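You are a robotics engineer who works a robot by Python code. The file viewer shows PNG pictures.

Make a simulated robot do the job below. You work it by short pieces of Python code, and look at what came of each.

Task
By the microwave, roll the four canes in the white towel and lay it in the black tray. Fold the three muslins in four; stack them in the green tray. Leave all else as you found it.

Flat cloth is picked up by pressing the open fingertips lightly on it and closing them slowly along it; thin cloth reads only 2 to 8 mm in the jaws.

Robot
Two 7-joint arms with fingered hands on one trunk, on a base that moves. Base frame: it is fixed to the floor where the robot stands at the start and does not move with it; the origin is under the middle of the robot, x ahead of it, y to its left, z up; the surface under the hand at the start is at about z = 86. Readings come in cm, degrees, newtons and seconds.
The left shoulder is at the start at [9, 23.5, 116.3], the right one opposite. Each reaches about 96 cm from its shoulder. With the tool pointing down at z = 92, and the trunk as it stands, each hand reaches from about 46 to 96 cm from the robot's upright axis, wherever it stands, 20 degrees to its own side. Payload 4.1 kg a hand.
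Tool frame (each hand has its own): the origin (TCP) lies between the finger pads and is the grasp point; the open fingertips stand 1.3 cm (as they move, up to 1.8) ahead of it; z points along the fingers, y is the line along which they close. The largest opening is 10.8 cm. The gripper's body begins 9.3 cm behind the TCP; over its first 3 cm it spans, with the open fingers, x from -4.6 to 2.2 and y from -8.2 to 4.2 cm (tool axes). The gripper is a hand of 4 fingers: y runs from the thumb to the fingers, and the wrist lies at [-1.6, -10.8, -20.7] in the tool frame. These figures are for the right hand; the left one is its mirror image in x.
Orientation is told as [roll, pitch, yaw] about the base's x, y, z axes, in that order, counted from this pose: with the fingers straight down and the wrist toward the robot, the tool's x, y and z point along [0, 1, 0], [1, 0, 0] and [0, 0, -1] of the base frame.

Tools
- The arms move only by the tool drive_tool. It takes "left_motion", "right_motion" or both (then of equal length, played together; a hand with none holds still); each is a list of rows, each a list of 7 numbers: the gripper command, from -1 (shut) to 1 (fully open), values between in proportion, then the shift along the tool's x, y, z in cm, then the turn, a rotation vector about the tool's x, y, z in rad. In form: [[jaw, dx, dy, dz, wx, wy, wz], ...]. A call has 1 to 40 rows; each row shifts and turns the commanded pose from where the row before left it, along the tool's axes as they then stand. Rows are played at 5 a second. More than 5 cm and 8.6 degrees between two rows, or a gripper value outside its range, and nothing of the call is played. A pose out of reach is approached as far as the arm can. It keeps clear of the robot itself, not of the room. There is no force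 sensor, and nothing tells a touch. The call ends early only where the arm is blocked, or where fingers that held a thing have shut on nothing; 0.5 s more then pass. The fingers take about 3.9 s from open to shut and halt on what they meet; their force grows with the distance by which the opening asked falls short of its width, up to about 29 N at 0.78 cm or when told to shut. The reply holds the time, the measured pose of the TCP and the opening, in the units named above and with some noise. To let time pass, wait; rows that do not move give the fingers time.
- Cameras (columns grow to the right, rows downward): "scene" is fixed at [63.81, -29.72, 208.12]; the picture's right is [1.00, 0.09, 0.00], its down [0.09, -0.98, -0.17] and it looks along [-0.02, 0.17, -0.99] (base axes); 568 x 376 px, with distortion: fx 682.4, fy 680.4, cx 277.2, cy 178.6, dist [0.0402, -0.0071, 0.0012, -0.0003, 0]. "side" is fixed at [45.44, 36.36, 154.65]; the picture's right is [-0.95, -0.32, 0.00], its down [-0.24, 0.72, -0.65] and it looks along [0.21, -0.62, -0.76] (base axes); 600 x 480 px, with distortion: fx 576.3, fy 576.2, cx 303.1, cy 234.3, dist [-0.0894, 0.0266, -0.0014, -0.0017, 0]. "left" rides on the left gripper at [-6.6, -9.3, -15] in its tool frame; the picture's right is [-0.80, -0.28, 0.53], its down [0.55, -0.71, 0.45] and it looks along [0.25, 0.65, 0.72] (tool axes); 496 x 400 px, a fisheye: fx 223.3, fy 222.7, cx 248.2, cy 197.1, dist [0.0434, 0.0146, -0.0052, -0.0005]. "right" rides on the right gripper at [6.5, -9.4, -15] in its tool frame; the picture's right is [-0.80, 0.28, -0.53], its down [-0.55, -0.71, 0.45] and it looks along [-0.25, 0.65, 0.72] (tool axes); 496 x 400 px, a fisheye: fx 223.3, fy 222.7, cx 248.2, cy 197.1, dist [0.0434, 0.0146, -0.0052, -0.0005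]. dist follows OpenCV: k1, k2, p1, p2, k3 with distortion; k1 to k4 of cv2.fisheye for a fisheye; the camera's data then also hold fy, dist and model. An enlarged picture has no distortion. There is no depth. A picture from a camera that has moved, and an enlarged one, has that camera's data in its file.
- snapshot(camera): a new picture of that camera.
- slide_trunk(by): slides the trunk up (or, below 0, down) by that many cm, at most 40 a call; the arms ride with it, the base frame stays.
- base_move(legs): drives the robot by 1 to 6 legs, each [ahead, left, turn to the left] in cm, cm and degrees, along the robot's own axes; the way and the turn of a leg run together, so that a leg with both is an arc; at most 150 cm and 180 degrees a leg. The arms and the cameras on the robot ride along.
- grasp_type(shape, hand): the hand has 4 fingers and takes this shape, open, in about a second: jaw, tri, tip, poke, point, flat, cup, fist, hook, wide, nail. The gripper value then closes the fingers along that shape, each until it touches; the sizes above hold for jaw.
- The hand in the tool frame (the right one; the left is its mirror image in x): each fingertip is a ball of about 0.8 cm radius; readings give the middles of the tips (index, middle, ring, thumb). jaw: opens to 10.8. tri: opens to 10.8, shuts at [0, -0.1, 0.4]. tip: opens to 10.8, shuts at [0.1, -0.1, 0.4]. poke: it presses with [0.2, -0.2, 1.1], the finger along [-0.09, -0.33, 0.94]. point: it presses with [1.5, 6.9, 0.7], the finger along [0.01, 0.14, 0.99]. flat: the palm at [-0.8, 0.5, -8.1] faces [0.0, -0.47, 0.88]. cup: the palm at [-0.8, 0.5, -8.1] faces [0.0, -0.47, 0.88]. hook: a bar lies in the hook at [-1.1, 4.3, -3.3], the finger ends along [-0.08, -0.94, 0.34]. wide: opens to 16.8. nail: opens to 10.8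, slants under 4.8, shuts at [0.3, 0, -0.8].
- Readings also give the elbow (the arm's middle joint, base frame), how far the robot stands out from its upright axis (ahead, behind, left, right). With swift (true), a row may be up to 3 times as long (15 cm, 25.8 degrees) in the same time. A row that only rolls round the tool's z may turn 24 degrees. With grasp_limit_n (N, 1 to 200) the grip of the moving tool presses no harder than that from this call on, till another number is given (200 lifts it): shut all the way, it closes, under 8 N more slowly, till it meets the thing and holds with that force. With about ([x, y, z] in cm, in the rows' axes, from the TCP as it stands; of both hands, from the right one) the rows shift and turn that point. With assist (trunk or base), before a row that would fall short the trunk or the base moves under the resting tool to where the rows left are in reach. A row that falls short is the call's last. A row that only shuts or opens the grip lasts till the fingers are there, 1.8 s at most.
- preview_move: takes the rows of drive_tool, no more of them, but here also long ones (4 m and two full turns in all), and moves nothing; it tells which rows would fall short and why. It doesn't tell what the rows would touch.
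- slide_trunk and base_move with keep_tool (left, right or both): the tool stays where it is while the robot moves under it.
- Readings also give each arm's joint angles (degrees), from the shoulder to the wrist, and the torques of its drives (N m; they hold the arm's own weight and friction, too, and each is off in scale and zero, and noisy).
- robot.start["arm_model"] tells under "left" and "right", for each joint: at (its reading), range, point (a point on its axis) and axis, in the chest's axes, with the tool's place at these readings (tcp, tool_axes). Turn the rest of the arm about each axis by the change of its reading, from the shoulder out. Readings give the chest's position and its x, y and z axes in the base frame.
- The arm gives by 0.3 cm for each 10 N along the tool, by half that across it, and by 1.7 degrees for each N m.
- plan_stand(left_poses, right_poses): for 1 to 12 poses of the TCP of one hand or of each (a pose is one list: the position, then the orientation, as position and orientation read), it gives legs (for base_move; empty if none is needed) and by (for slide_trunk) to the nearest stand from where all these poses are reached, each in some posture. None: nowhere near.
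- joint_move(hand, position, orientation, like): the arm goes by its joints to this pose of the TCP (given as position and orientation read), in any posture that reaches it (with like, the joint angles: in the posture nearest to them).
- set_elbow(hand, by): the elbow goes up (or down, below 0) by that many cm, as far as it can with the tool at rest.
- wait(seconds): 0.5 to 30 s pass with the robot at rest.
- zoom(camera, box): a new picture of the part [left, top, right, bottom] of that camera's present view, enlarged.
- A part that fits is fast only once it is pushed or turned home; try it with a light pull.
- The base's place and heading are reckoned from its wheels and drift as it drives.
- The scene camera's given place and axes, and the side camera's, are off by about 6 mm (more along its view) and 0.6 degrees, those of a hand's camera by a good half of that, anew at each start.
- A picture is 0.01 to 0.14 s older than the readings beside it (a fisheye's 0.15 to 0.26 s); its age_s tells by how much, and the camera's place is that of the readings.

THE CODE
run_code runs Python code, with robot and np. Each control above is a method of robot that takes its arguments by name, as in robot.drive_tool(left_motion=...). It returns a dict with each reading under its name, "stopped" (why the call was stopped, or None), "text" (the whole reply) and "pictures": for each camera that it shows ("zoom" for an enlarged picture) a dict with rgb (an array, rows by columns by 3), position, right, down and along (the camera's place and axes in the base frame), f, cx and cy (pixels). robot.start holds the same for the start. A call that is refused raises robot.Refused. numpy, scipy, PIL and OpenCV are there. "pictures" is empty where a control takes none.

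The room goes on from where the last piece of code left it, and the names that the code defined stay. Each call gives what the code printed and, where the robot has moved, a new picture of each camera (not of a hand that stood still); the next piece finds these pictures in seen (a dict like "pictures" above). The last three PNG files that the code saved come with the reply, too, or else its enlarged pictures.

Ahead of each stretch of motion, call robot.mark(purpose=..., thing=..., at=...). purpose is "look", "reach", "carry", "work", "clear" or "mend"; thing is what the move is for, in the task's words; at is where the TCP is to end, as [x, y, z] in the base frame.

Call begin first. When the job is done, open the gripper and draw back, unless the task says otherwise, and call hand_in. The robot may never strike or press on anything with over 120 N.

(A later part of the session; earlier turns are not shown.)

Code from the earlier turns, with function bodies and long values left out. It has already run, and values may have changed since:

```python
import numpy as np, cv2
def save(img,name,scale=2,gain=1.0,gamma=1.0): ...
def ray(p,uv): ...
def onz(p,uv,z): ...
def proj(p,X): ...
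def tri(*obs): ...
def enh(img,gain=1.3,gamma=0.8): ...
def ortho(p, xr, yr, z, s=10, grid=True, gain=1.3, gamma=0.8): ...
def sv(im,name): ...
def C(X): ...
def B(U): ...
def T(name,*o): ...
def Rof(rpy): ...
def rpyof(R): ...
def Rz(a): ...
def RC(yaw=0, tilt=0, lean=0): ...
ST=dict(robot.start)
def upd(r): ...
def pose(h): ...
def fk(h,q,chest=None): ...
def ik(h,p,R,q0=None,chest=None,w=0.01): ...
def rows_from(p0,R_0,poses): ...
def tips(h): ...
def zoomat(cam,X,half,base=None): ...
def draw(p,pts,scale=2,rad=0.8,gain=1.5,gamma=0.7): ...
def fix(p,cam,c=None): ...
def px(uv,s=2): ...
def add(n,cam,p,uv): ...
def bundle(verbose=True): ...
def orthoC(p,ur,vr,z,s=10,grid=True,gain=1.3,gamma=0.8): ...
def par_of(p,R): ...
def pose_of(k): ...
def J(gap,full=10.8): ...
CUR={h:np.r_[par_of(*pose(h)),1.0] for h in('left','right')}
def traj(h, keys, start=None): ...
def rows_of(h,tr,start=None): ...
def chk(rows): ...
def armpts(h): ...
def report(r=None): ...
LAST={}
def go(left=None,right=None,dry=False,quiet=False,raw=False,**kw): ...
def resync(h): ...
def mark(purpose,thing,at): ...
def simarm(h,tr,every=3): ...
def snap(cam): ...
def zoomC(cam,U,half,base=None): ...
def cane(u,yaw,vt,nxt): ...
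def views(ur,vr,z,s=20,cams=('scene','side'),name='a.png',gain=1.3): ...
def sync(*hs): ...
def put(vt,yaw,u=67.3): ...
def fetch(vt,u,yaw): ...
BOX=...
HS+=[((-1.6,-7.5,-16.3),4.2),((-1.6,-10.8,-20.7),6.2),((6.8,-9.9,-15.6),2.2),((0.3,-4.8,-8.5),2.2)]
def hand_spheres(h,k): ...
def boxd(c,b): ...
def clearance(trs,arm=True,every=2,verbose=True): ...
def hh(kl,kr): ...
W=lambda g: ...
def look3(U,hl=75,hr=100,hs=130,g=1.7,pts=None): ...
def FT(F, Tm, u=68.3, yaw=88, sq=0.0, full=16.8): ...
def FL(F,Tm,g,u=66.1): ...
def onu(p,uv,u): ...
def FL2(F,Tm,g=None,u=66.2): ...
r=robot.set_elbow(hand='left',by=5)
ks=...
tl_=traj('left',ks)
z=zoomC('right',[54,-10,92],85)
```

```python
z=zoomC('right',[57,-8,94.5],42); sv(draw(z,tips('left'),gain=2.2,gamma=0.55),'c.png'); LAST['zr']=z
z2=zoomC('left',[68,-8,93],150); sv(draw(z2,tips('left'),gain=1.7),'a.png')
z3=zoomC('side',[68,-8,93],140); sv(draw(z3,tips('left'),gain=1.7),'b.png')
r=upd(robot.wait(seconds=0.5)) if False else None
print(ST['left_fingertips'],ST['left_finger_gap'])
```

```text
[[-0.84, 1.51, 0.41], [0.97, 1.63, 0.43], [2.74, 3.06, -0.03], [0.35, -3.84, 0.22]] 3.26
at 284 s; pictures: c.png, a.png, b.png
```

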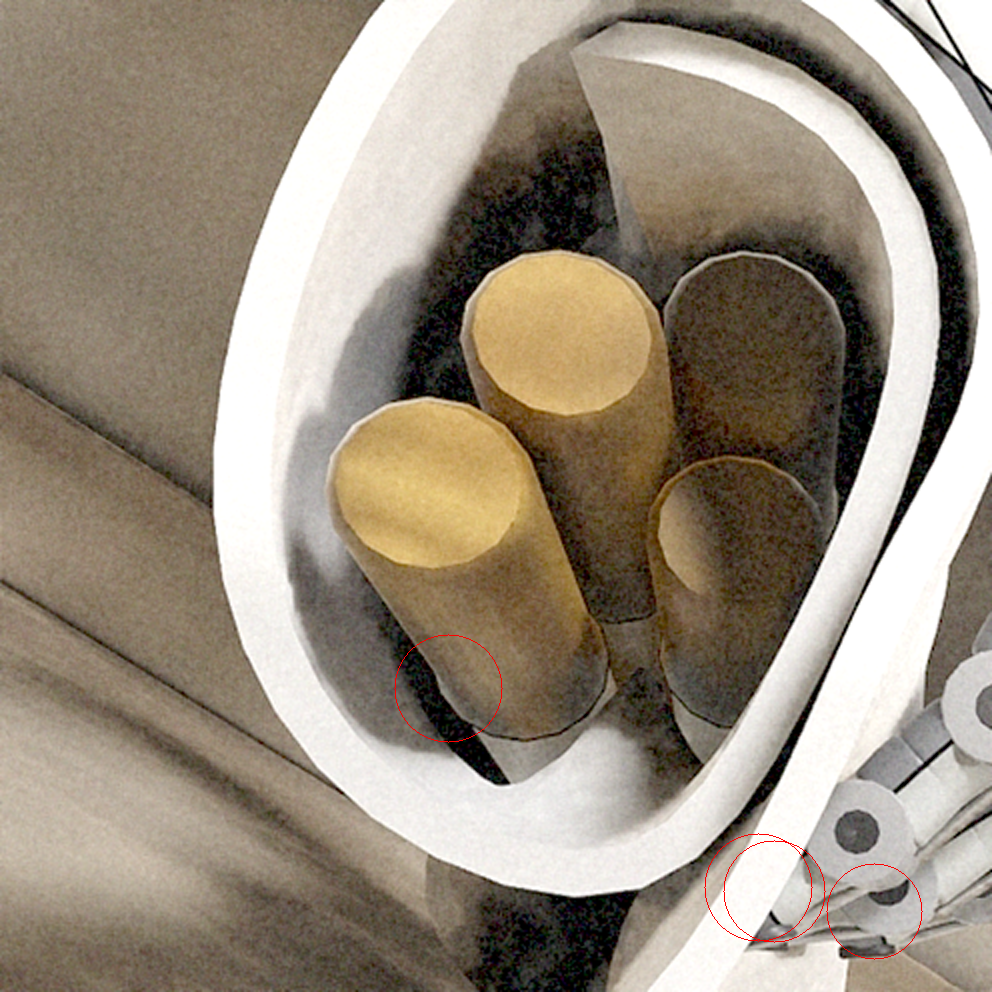

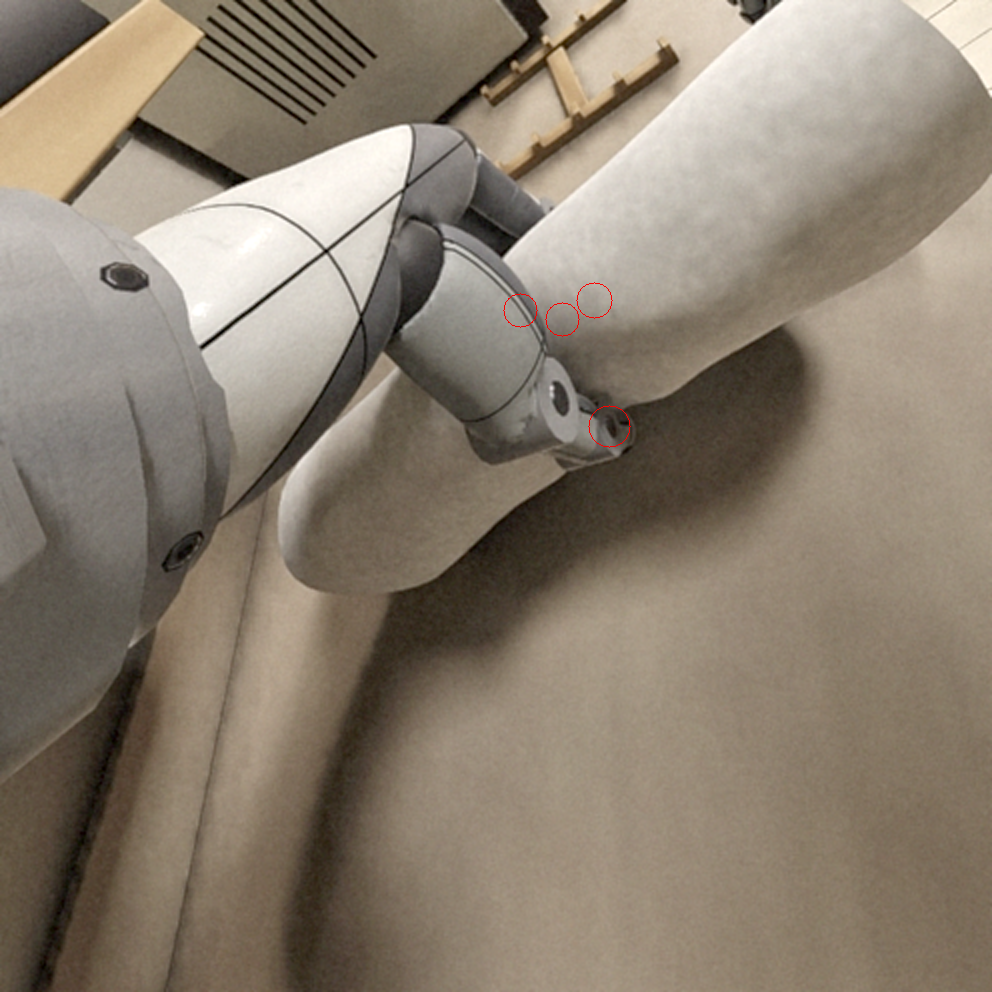

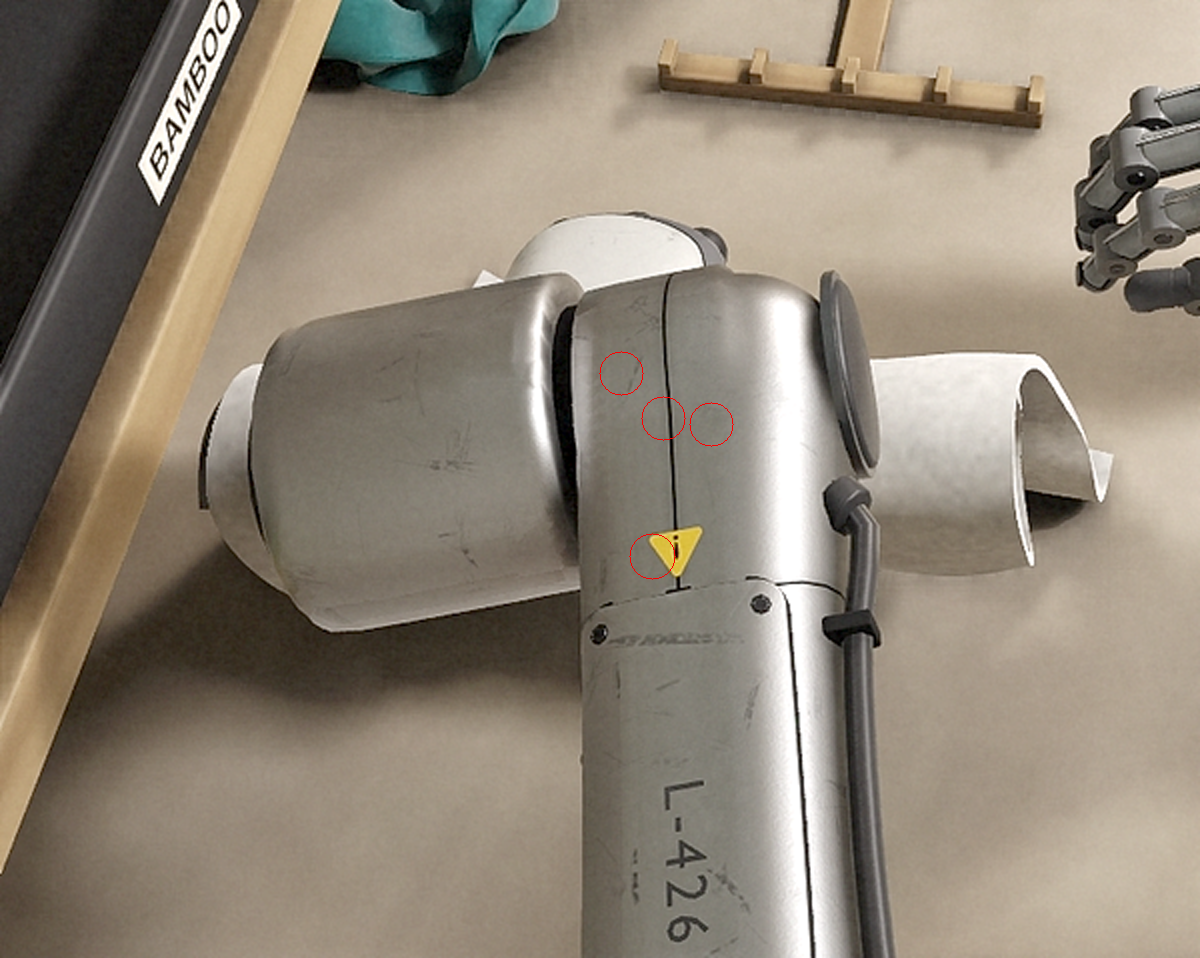

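```python
z=LAST['zr']
def byrad(z,q,rp,R=0.95):
    d=z['f']*R/(rp/2); o=z['position']; r_=ray(z,px(q)); r_=np.ravel(r_[1] if isinstance(r_,tuple) else r_); return C(o+r_/(r_@z['along'])*d).ravel()
for nm,a,b in (('A',((428,490),100),((522,662),84)),('B',((562,340),100),((612,548),80)),('C',((738,545),88),((738,658),76))):
    p=byrad(z,*a); q=onu(z,px(b[0]),p[0]+6.3); print(nm,p.round(1),q.round(1),byrad(z,*b,R=1.0).round(1),np.degrees(np.arctan2(q[2]-p[2],q[0]-p[0])).round(0))
```

```text
A [54.  -7.5 94.2] [60.3 -7.8 93.3] [59.3 -8.  93.2] -8.0
B [53.8 -7.7 96.1] [60.2 -7.8 95. ] [60.5 -7.8 95. ] -10.0
C [56.3 -9.7 95.6] [62.6 -9.5 94.8] [61.5 -9.7 94.7] -7.0
at 284 s; pictures: none, as the robot has not moved
```

```python
print(BOX)
print(CUR)
report()
```

```text
{'shelf': ([77.1, -32.5, 107.4], [104, 38, 109.9]), 'btray': ([77.6, -30.5, 109.9], [100, 10, 113.9]), 'gtray': ([77.6, 12, 109.9], [100, 36, 113.9]), 'mw': ([61, -100, 86], [100, -50.8, 115.2]), 'cab': ([68, -100, 146], [104, 38, 220]), 'wall': ([103, -200, 0], [120, 200, 250]), 'counter': ([46, -200, 80], [104, 36.6, 85.9]), 'orange': ([49, 24, 86], [64, 37, 91]), 'grey': ([69, 23, 86], [88, 37, 91]), 'teal': ([76, -47, 86], [93, -30, 91])}
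{'left': array([ 65.8       ,  -9.7       ,  92.5       , -90.        ,
         2.7       ,   0.        ,  -0.57142857]), 'right': array([ 50.        , -19.5       ,  92.5       ,   3.        ,
        52.        ,   0.        ,  -0.72222222])}
left [ 65.8  -9.7  92.5 -89.8   2.7   0. ] err [ 0.05 -0.04  0.01  0.2  -0.    0.  ] gap 3.26 elbow [ 51.  32. 114.] q [74.4, 50.6, -68.1, 100.8, 96.3, -50.8, -15.1]
right [ 50.1 -19.5  92.3   3.1  52.3  -0.3] err [ 0.06  0.02 -0.22  0.1   0.3  -0.3 ] gap 1.63 elbow [  8. -46.  84.] q [14.2, 34.6, -54.6, 131.4, -45.5, -56.4, 69.4]
at 284 s; pictures: none, as the robot has not moved
```

```python
s=fix(snap('scene'),'scene'); d=fix(snap('side'),'side'); r=fix(snap('right'),'right'); l=fix(snap('left'),'left')
sv(draw(s,[],gain=1.2,gamma=0.8),'a.png'); sv(draw(d,[],gain=1.2,gamma=0.8),'b.png')
sv(np.hstack([draw(r,[],gain=1.3),draw(l,[],gain=1.3)]),'c.png')
```

```text
at 284 s; pictures: a.png, b.png, c.png
```

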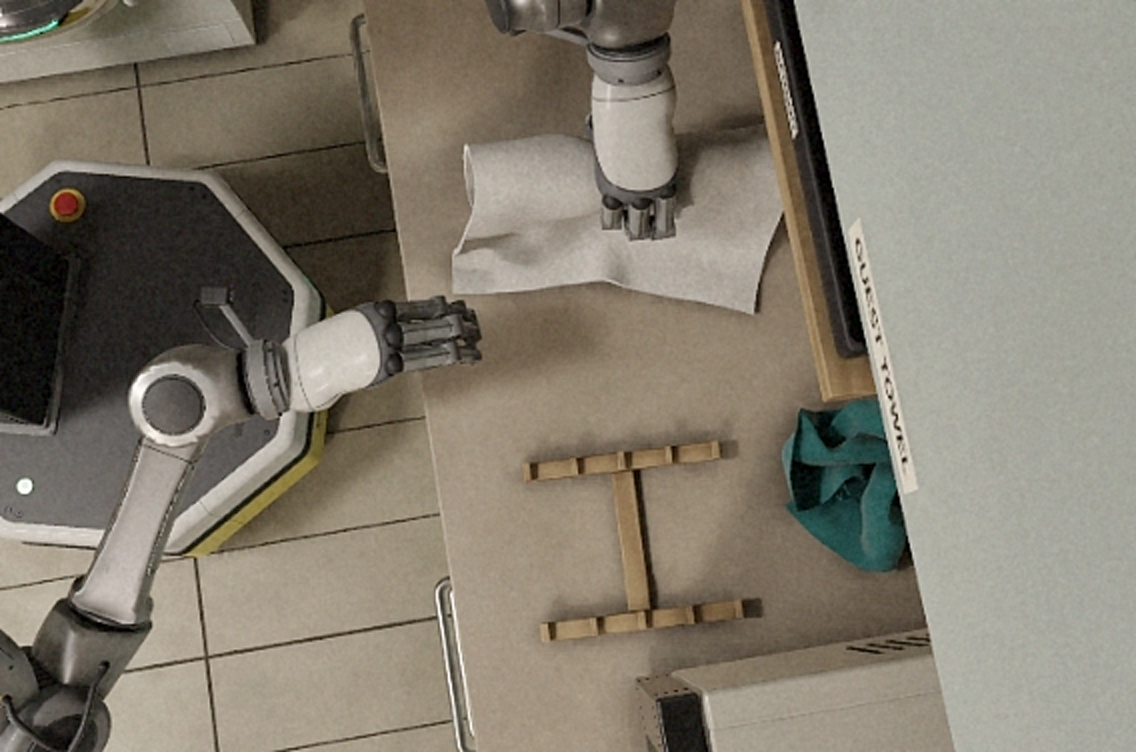

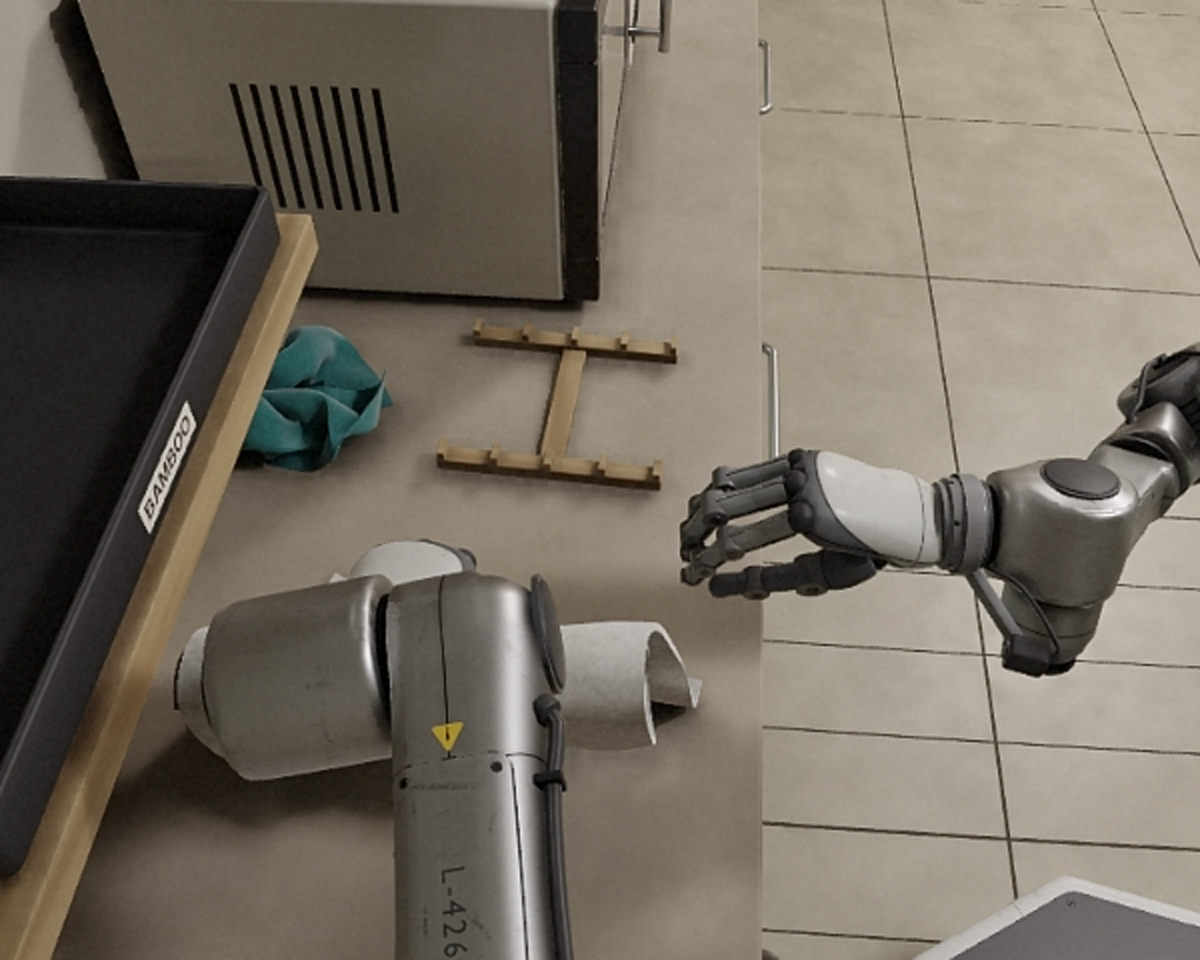

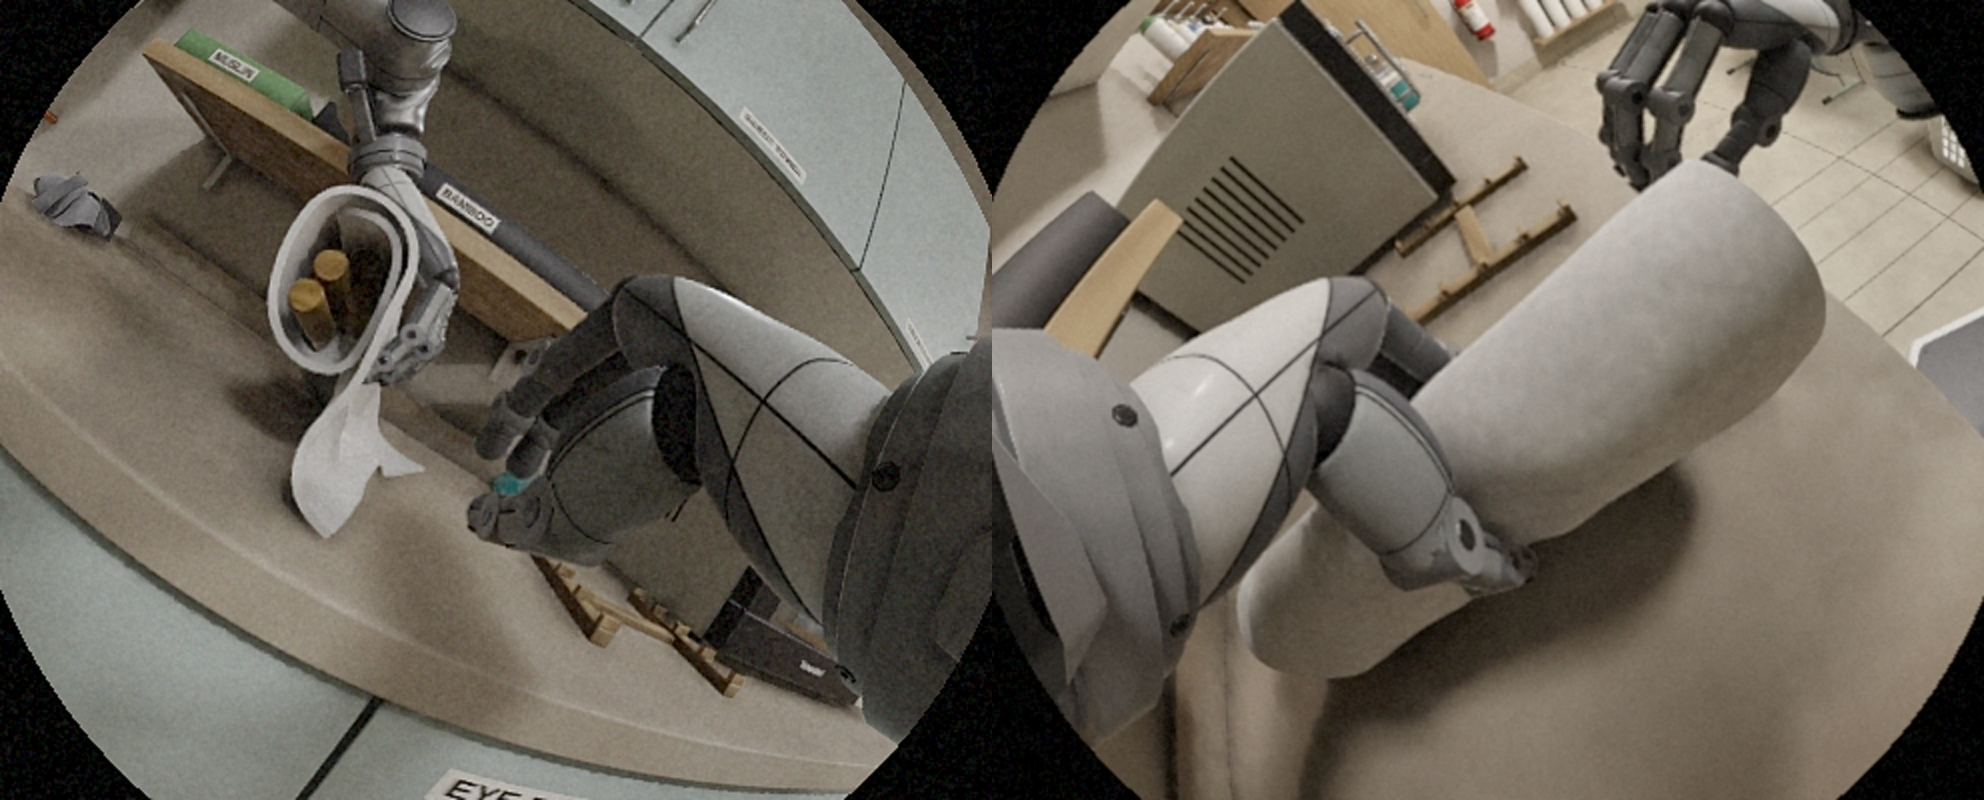

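```python
z1=zoomC('right',[56,-10,94],75); z2=zoomC('left',[74,-7,90],80)
sv(draw(z1,tips('left'),gain=1.5),'a.png'); sv(draw(z2,tips('left'),gain=1.3),'b.png')
print(C(tips('left')).round(1))
print({k:v for k,v in ST.items() if 'torque' in k or 'finger' in k})
```

```text
[[ 65.  -11.3  92.2]
 [ 66.8 -11.4  92.2]
 [ 68.6 -12.8  92.7]
 [ 66.2  -5.9  92.1]]
{'left_finger_gap': 3.26, 'left_fingertips': [[-0.84, 1.51, 0.41], [0.97, 1.63, 0.43], [2.74, 3.06, -0.03], [0.35, -3.84, 0.22]], 'left_joint torques': [25.76, 7.05, 14.71, 0.9, -0.84, 1.11, 0.05], 'right_finger_gap': 1.63, 'right_fingertips': [[0.91, 1.5, 0.38], [-0.9, 1.45, 0.38], [-2.65, 1.55, 0.04], [0.0, -1.67, 0.31]], 'right_joint torques': [9.06, 2.78, 5.65, 7.9, -0.99, 0.24, 0.19]}
at 284 s; pictures: a.png, b.png
```

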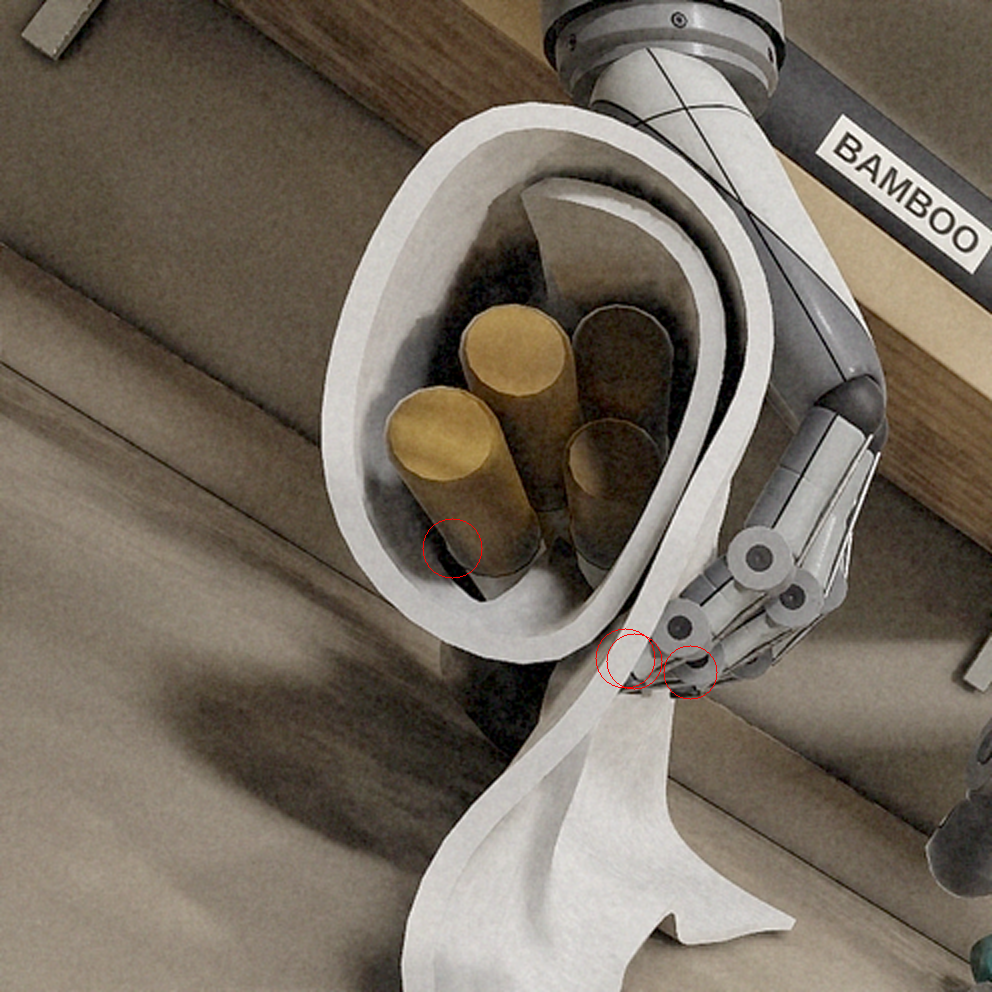

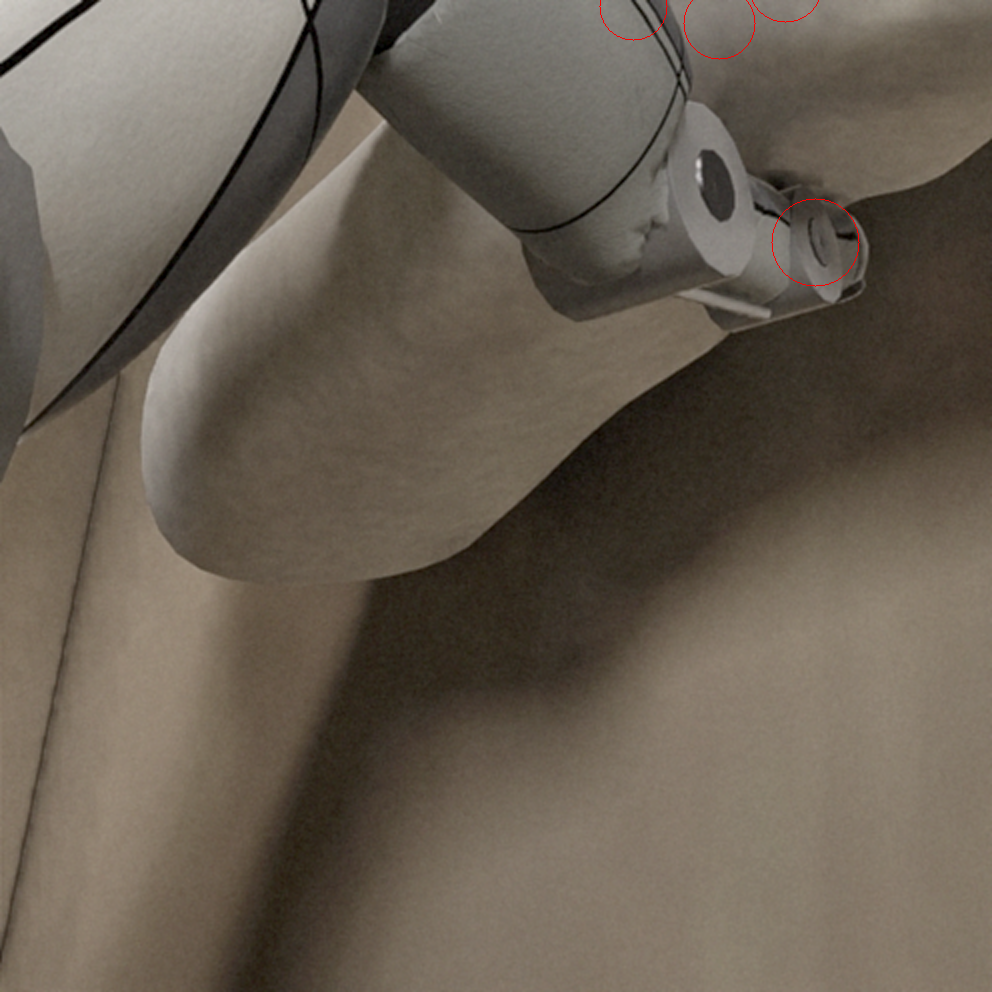

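```python
mark('carry','white towel with the four canes',[63.5,-9.5,98.5])
try:
    go(left=[(10,[63.5,-9.5,98.5,-90,2.7,6,W(2.6)])],grasp_limit_n=14)
except Exception as e: print(e)
z1=zoomC('right',[54,-10,99],85)
sv(draw(z1,tips('left'),gain=1.5),'a.png')
print(ST['left_fingertips'])
```

```text
t 286.2 wall 22.6 stopped None
left [ 63.5  -9.6  98.4 -90.1   2.5   6.2] err [-0.02 -0.07 -0.05 -0.1  -0.2   0.2 ] gap 3.26 elbow [ 50.  34. 118.] q [78.6, 55.3, -67.9, 111.3, 89.5, -50.9, -5.5]
right [ 50.  -19.5  92.2   3.1  52.3  -0.3] err [ 0.03  0.04 -0.25  0.1   0.3  -0.3 ] gap 1.63 elbow [  8. -46.  84.] q [14.1, 34.6, -54.6, 131.3, -45.6, -56.3, 69.4]
[[-0.82, 1.79, 0.45], [0.99, 1.81, 0.4], [2.75, 2.36, 0.03], [0.34, -3.36, 0.29]]
at 286 s; pictures: scene, left, side, a.png
```

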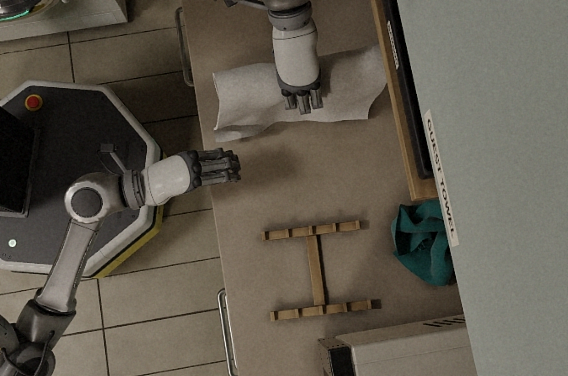

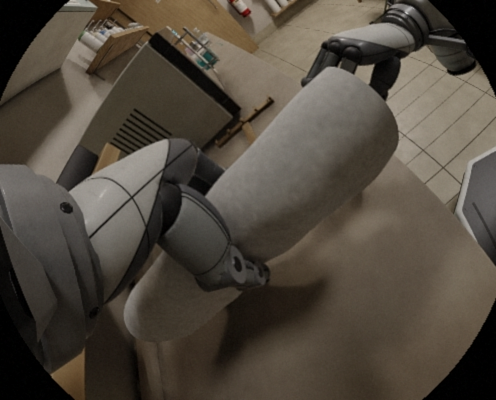

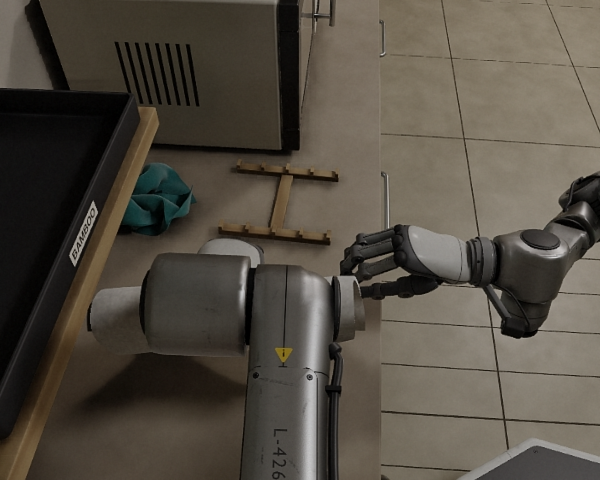

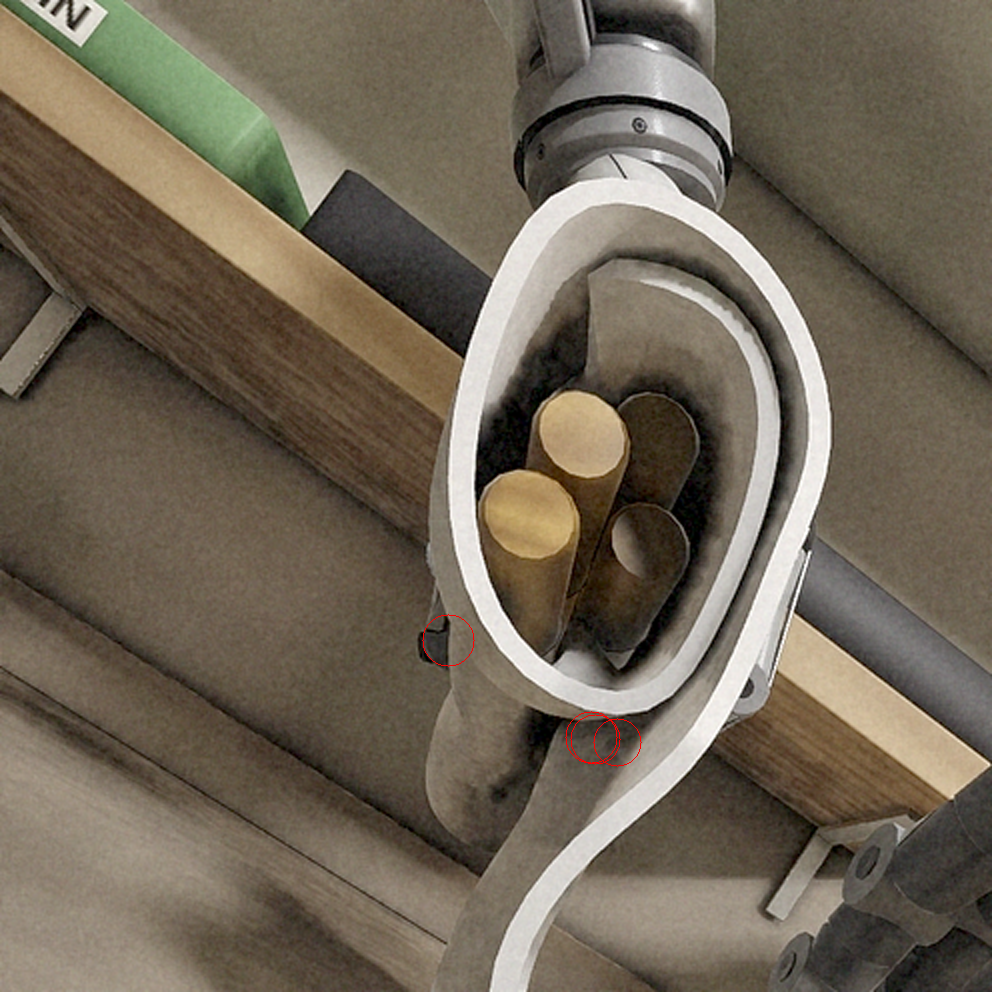

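```python
s=fix(snap('scene'),'scene'); d=fix(snap('side'),'side'); r=fix(snap('right'),'right')
sv(draw(s,[],gain=1.2,gamma=0.8),'a.png'); sv(draw(d,[],gain=1.5,gamma=0.6),'b.png')
sv(draw(r,[],gain=1.3),'c.png')
```

```text
at 288 s; pictures: a.png, b.png, c.png
```

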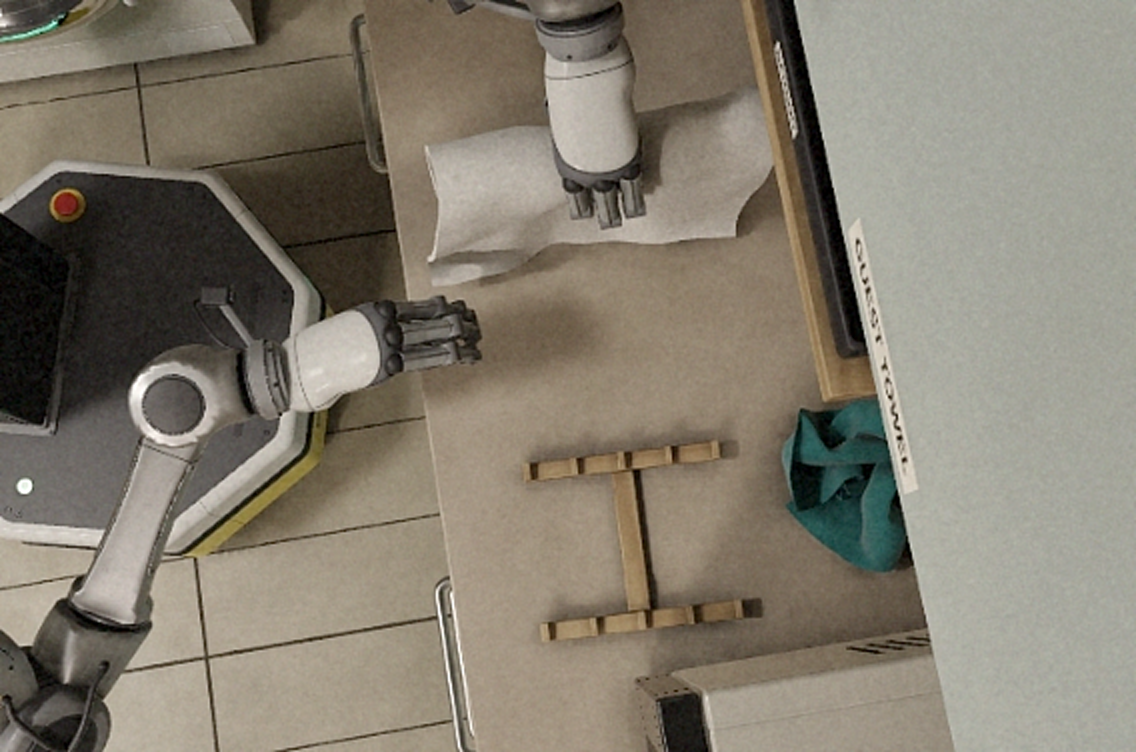

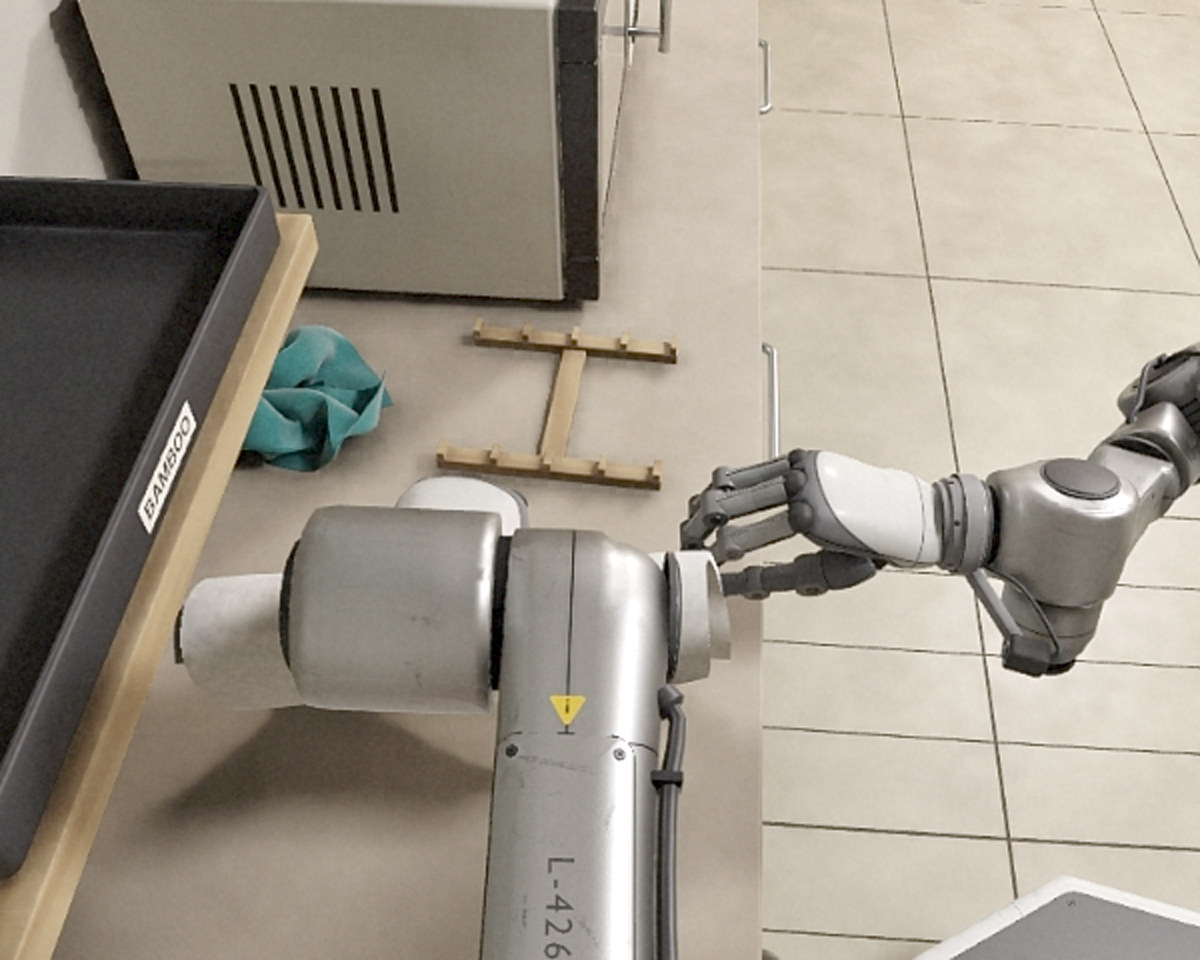

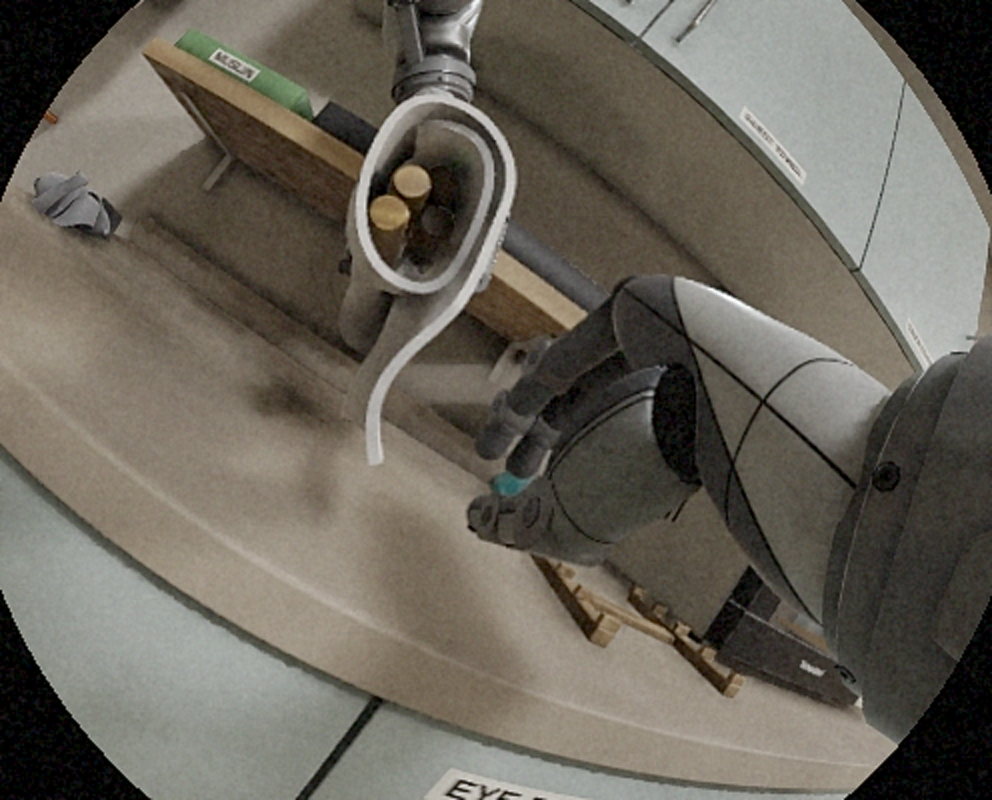

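```python
T('bl',(s,px([846,224])),(r,px([738,120])))
T('br',(s,px([903,493])),(r,px([802,185])))
T('tl',(s,px([860,219])),(r,px([745,108])))
for uv in [(600,22),(700,105),(780,190),(857,275)]:
    print(C(onu(r,px(uv),70.0)),C(onu(r,px(uv),71.0)))
print(HS)
for uv in [(262,188),(0,177),(0,790),(130,490)]: print('rim',C(onz(d,px(uv),113.7)))
# green tray from the right camera, front face u=78
for uv in [(176,45),(190,30),(305,95),(312,118),(213,58),(250,82),(330,103),(316,122)]: print('g',uv,C(onu(r,px(uv),78.0)))
for uv in [(143,55),(152,40)]: print('shelf end',uv,C(onu(r,px(uv),77.1)))
```

```text
bl [ 76.7  -10.23 143.02] ctr [ 72.09 -28.1  143.02] [0.31, 0.31]
br [ 79.81 -22.95 143.51] ctr [ 72.1  -41.2  143.51] [0.06, 0.06]
tl [ 76.76 -10.52 145.86] ctr [ 72.08 -28.4  145.86] [0.06, 0.06]
[ 66.18 -24.06 137.67] [ 67.19 -24.15 138.82]
[ 62.73 -38.24 137.67] [ 63.64 -38.7  138.82]
[ 59.2  -52.7  136.81] [ 60.03 -53.54 137.94]
[ 55.14 -69.38 138.27] [ 55.85 -70.66 139.44]
[((-3.0, 2.8, -8.9), 1.5), ((-3.0, 0.3, -10.8), 2.2), ((-3.0, -2.3, -12.6), 2.3), ((-3.0, -4.6, -14.2), 2.4), ((0.4, 2.8, -8.9), 1.5), ((0.4, 0.3, -10.8), 2.2), ((0.4, -2.3, -12.6), 2.3), ((0.4, -4.6, -14.2), 2.4), ((-1.6, -7.5, -16.3), 4.2), ((-1.6, -10.8, -20.7), 6.2), ((6.8, -9.9, -15.6), 2.2), ((0.3, -4.8, -8.5), 2.2)]
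rim [[ 78.74 -29.95 113.7 ]]
rim [[ 95.62 -29.93 113.7 ]]
rim [[ 78.11   8.65 113.7 ]]
rim [[ 78.25  -6.5  113.7 ]]
g (176, 45) [ 83.94  15.   111.03]
g (190, 30) [ 83.78  14.34 113.09]
g (305, 95) [ 79.16  -4.63 113.17]
g (312, 118) [ 78.4   -7.72 110.84]
g (213, 58) [ 82.4    8.67 111.12]
g (250, 82) [ 80.77   1.99 111.19]
g (330, 103) [ 78.34  -7.97 113.82]
g (316, 122) [ 78.27  -8.25 110.84]
shelf end (143, 55) [ 83.5   16.98 106.86]
shelf end (152, 40) [ 83.68  17.73 109.13]
at 288 s; pictures: none, as the robot has not moved
```

```python
for uv in [(600,22),(700,105),(780,190),(857,275)]:
    print(onu(r,px(uv),72.1))
for uv in [(176,45),(190,30),(305,95),(312,118),(213,58),(250,82),(330,103),(316,122)]: print('g',uv,onu(r,px(uv),78.0))
for uv in [(143,55),(152,40)]: print('shelf end',uv,onu(r,px(uv),77.1))
BOX['cab']=([72,-100,139.8],[104,60,220])
kl=[(9,[61,-10,102,-55,6,6]),(9,[62,-11,111,-15,15,6]),(6,[68,-11.5,118,0,25,6]),(8,[81,-11.5,117.8,0,27,6]),(8,[89.5,-11.5,113.5,0,20,6])]
tl=traj('left',kl); print(chk(rows_of('left',tl))); simarm('left',tl,3)
kr=[(9,[52,-33,97,8,40,0]),(14,[60,-38,100,10,35,0])]
tr_=traj('right',kr); tr_=np.vstack([tr_]+[tr_[-1:]]*(len(tl)-len(tr_)))
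clearance({'left':tl,'right':tr_},every=1)
```

```text
[ 72.1   -7.38 140.09]
[ 72.1  -22.78 140.09]
[ 72.1        -38.48295082 139.18114754]
[ 72.1        -56.60188679 140.72924528]
g (176, 45) [ 78.          34.45701493 111.03179104]
g (190, 30) [ 78.          33.77134328 113.08880597]
g (305, 95) [ 78.          14.2508642  113.17345679]
g (312, 118) [ 78.          11.07071429 110.84404762]
g (213, 58) [ 78.          27.93361111 111.1175    ]
g (250, 82) [ 78.          21.06415584 111.19207792]
g (330, 103) [ 78.          10.81373494 113.81578313]
g (316, 122) [ 78.          10.52380952 110.84404762]
shelf end (143, 55) [ 77.1         36.2769697  106.85606061]
shelf end (152, 40) [ 77.1         37.04338462 109.13430769]
(np.float64(1.86), np.float64(5.19))
0 [ 63. -10.  99. -89.   3.   6.] e 0.0 wrist [ 63.   2. 119.] elbow [ 50.  34. 118.] [ 78.  55. -68. 111.  89. -51.  -5.]
3 [ 62. -10.  99. -80.   4.   6.] e 0.0 wrist [ 60.   2. 119.] elbow [ 50.  35. 118.] [ 77.  56. -68. 116.  77. -52.  13.]
6 [ 61. -10. 101. -64.   5.   6.] e 0.0 wrist [ 55.   1. 121.] elbow [ 50.  35. 117.] [ 76.  55. -66. 122.  62. -60.  38.]
9 [ 61. -10. 103. -51.   7.   6.] e 0.0 wrist [ 52.  -0. 122.] elbow [ 51.  34. 117.] [ 77.  53. -66. 126.  53. -70.  55.]
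12 [ 61. -10. 105. -36.   9.   6.] e 0.0 wrist [ 50.  -3. 124.] elbow [ 51.  31. 118.] [ 80.  50. -66. 127.  48. -82.  70.]
15 [ 62. -11. 109. -22.  13.   6.] e 0.0 wrist [ 47.  -6. 127.] elbow [ 52.  28. 120.] [ 85.  46. -66. 125.  47. -95.  83.]
18 [ 62. -11. 112. -12.  17.   6.] e 0.0 wrist [ 46.  -8. 129.] elbow [ 52.  25. 122.] [  89.   42.  -67.  123.   46. -105.   91.]
21 [ 65. -11. 117.  -2.  23.   6.] e 0.0 wrist [ 47. -11. 132.] elbow [ 52.  22. 124.] [  94.   40.  -68.  115.   44. -110.   93.]
24 [ 69. -12. 118.   0.  25.   6.] e 0.0 wrist [ 51. -12. 132.] elbow [ 52.  21. 125.] [  95.   39.  -71.  108.   40. -107.   91.]
27 [ 74. -12. 118.   0.  26.   6.] e 0.0 wrist [ 56. -12. 132.] elbow [ 52.  21. 125.] [ 95.  39. -73. 100.  38. -99.  87.]
30 [ 80. -12. 118.   0.  27.   6.] e 0.0 wrist [ 61. -12. 131.] elbow [ 52.  20. 124.] [ 95.  37. -74.  90.  36. -91.  83.]
33 [ 84. -12. 117.   0.  26.   6.] e 0.0 wrist [ 65. -12. 131.] elbow [ 52.  19. 124.] [ 95.  35. -75.  80.  37. -85.  80.]
36 [ 88. -12. 115.   0.  22.   6.] e 0.0 wrist [ 70. -12. 130.] elbow [ 52.  16. 123.] [ 95.  31. -76.  68.  40. -78.  74.]
39 [ 90. -12. 114.   0.  20.   6.] e 0.0 wrist [ 72. -12. 129.] elbow [ 52.  15. 122.] [ 95.  29. -76.  61.  43. -75.  71.]
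close: {('left', 'btray'): (3.7, 39, 11), ('left', 'cab'): (3.9, 36, 9)} hands (17.4, 1, (np.int64(4), np.int64(4)))
at 288 s; pictures: none, as the robot has not moved
```

```python
print([j['range'] if isinstance(j,dict) else j for j in (robot.start['arm_model']['left']['joints'] if 'joints' in robot.start['arm_model']['left'] else [])])
print(robot.start['arm_model']['left'].keys() if isinstance(robot.start['arm_model']['left'],dict) else type(robot.start['arm_model']['left']))
_=go(left=kl,right=kr,dry=True)
views((70,100),(-55,-22),87,s=28,gain=1.6)
```

```text
[]
dict_keys(['at', 'range', 'point', 'axis', 'slides', 'tcp', 'tool_axes'])
left 40 rows, max step (np.float64(1.86), np.float64(5.19))
right 40 rows, max step (np.float64(2.21), np.float64(2.0))
every row is in reach
left fingertips at the last pose, as now bent (base frame): [[91.7, 9.6, 113.8], [91.3, 11.5, 114.0], [91.1, 13.2, 114.6], [86.7, 9.6, 112.2]]
right fingertips at the last pose, as now bent (base frame): [[68.2, -21.3, 100.3], [68.9, -23.0, 100.3], [69.5, -24.7, 100.7], [66.1, -23.2, 98.6]]
at 288 s; pictures: scene, side, a.png
```

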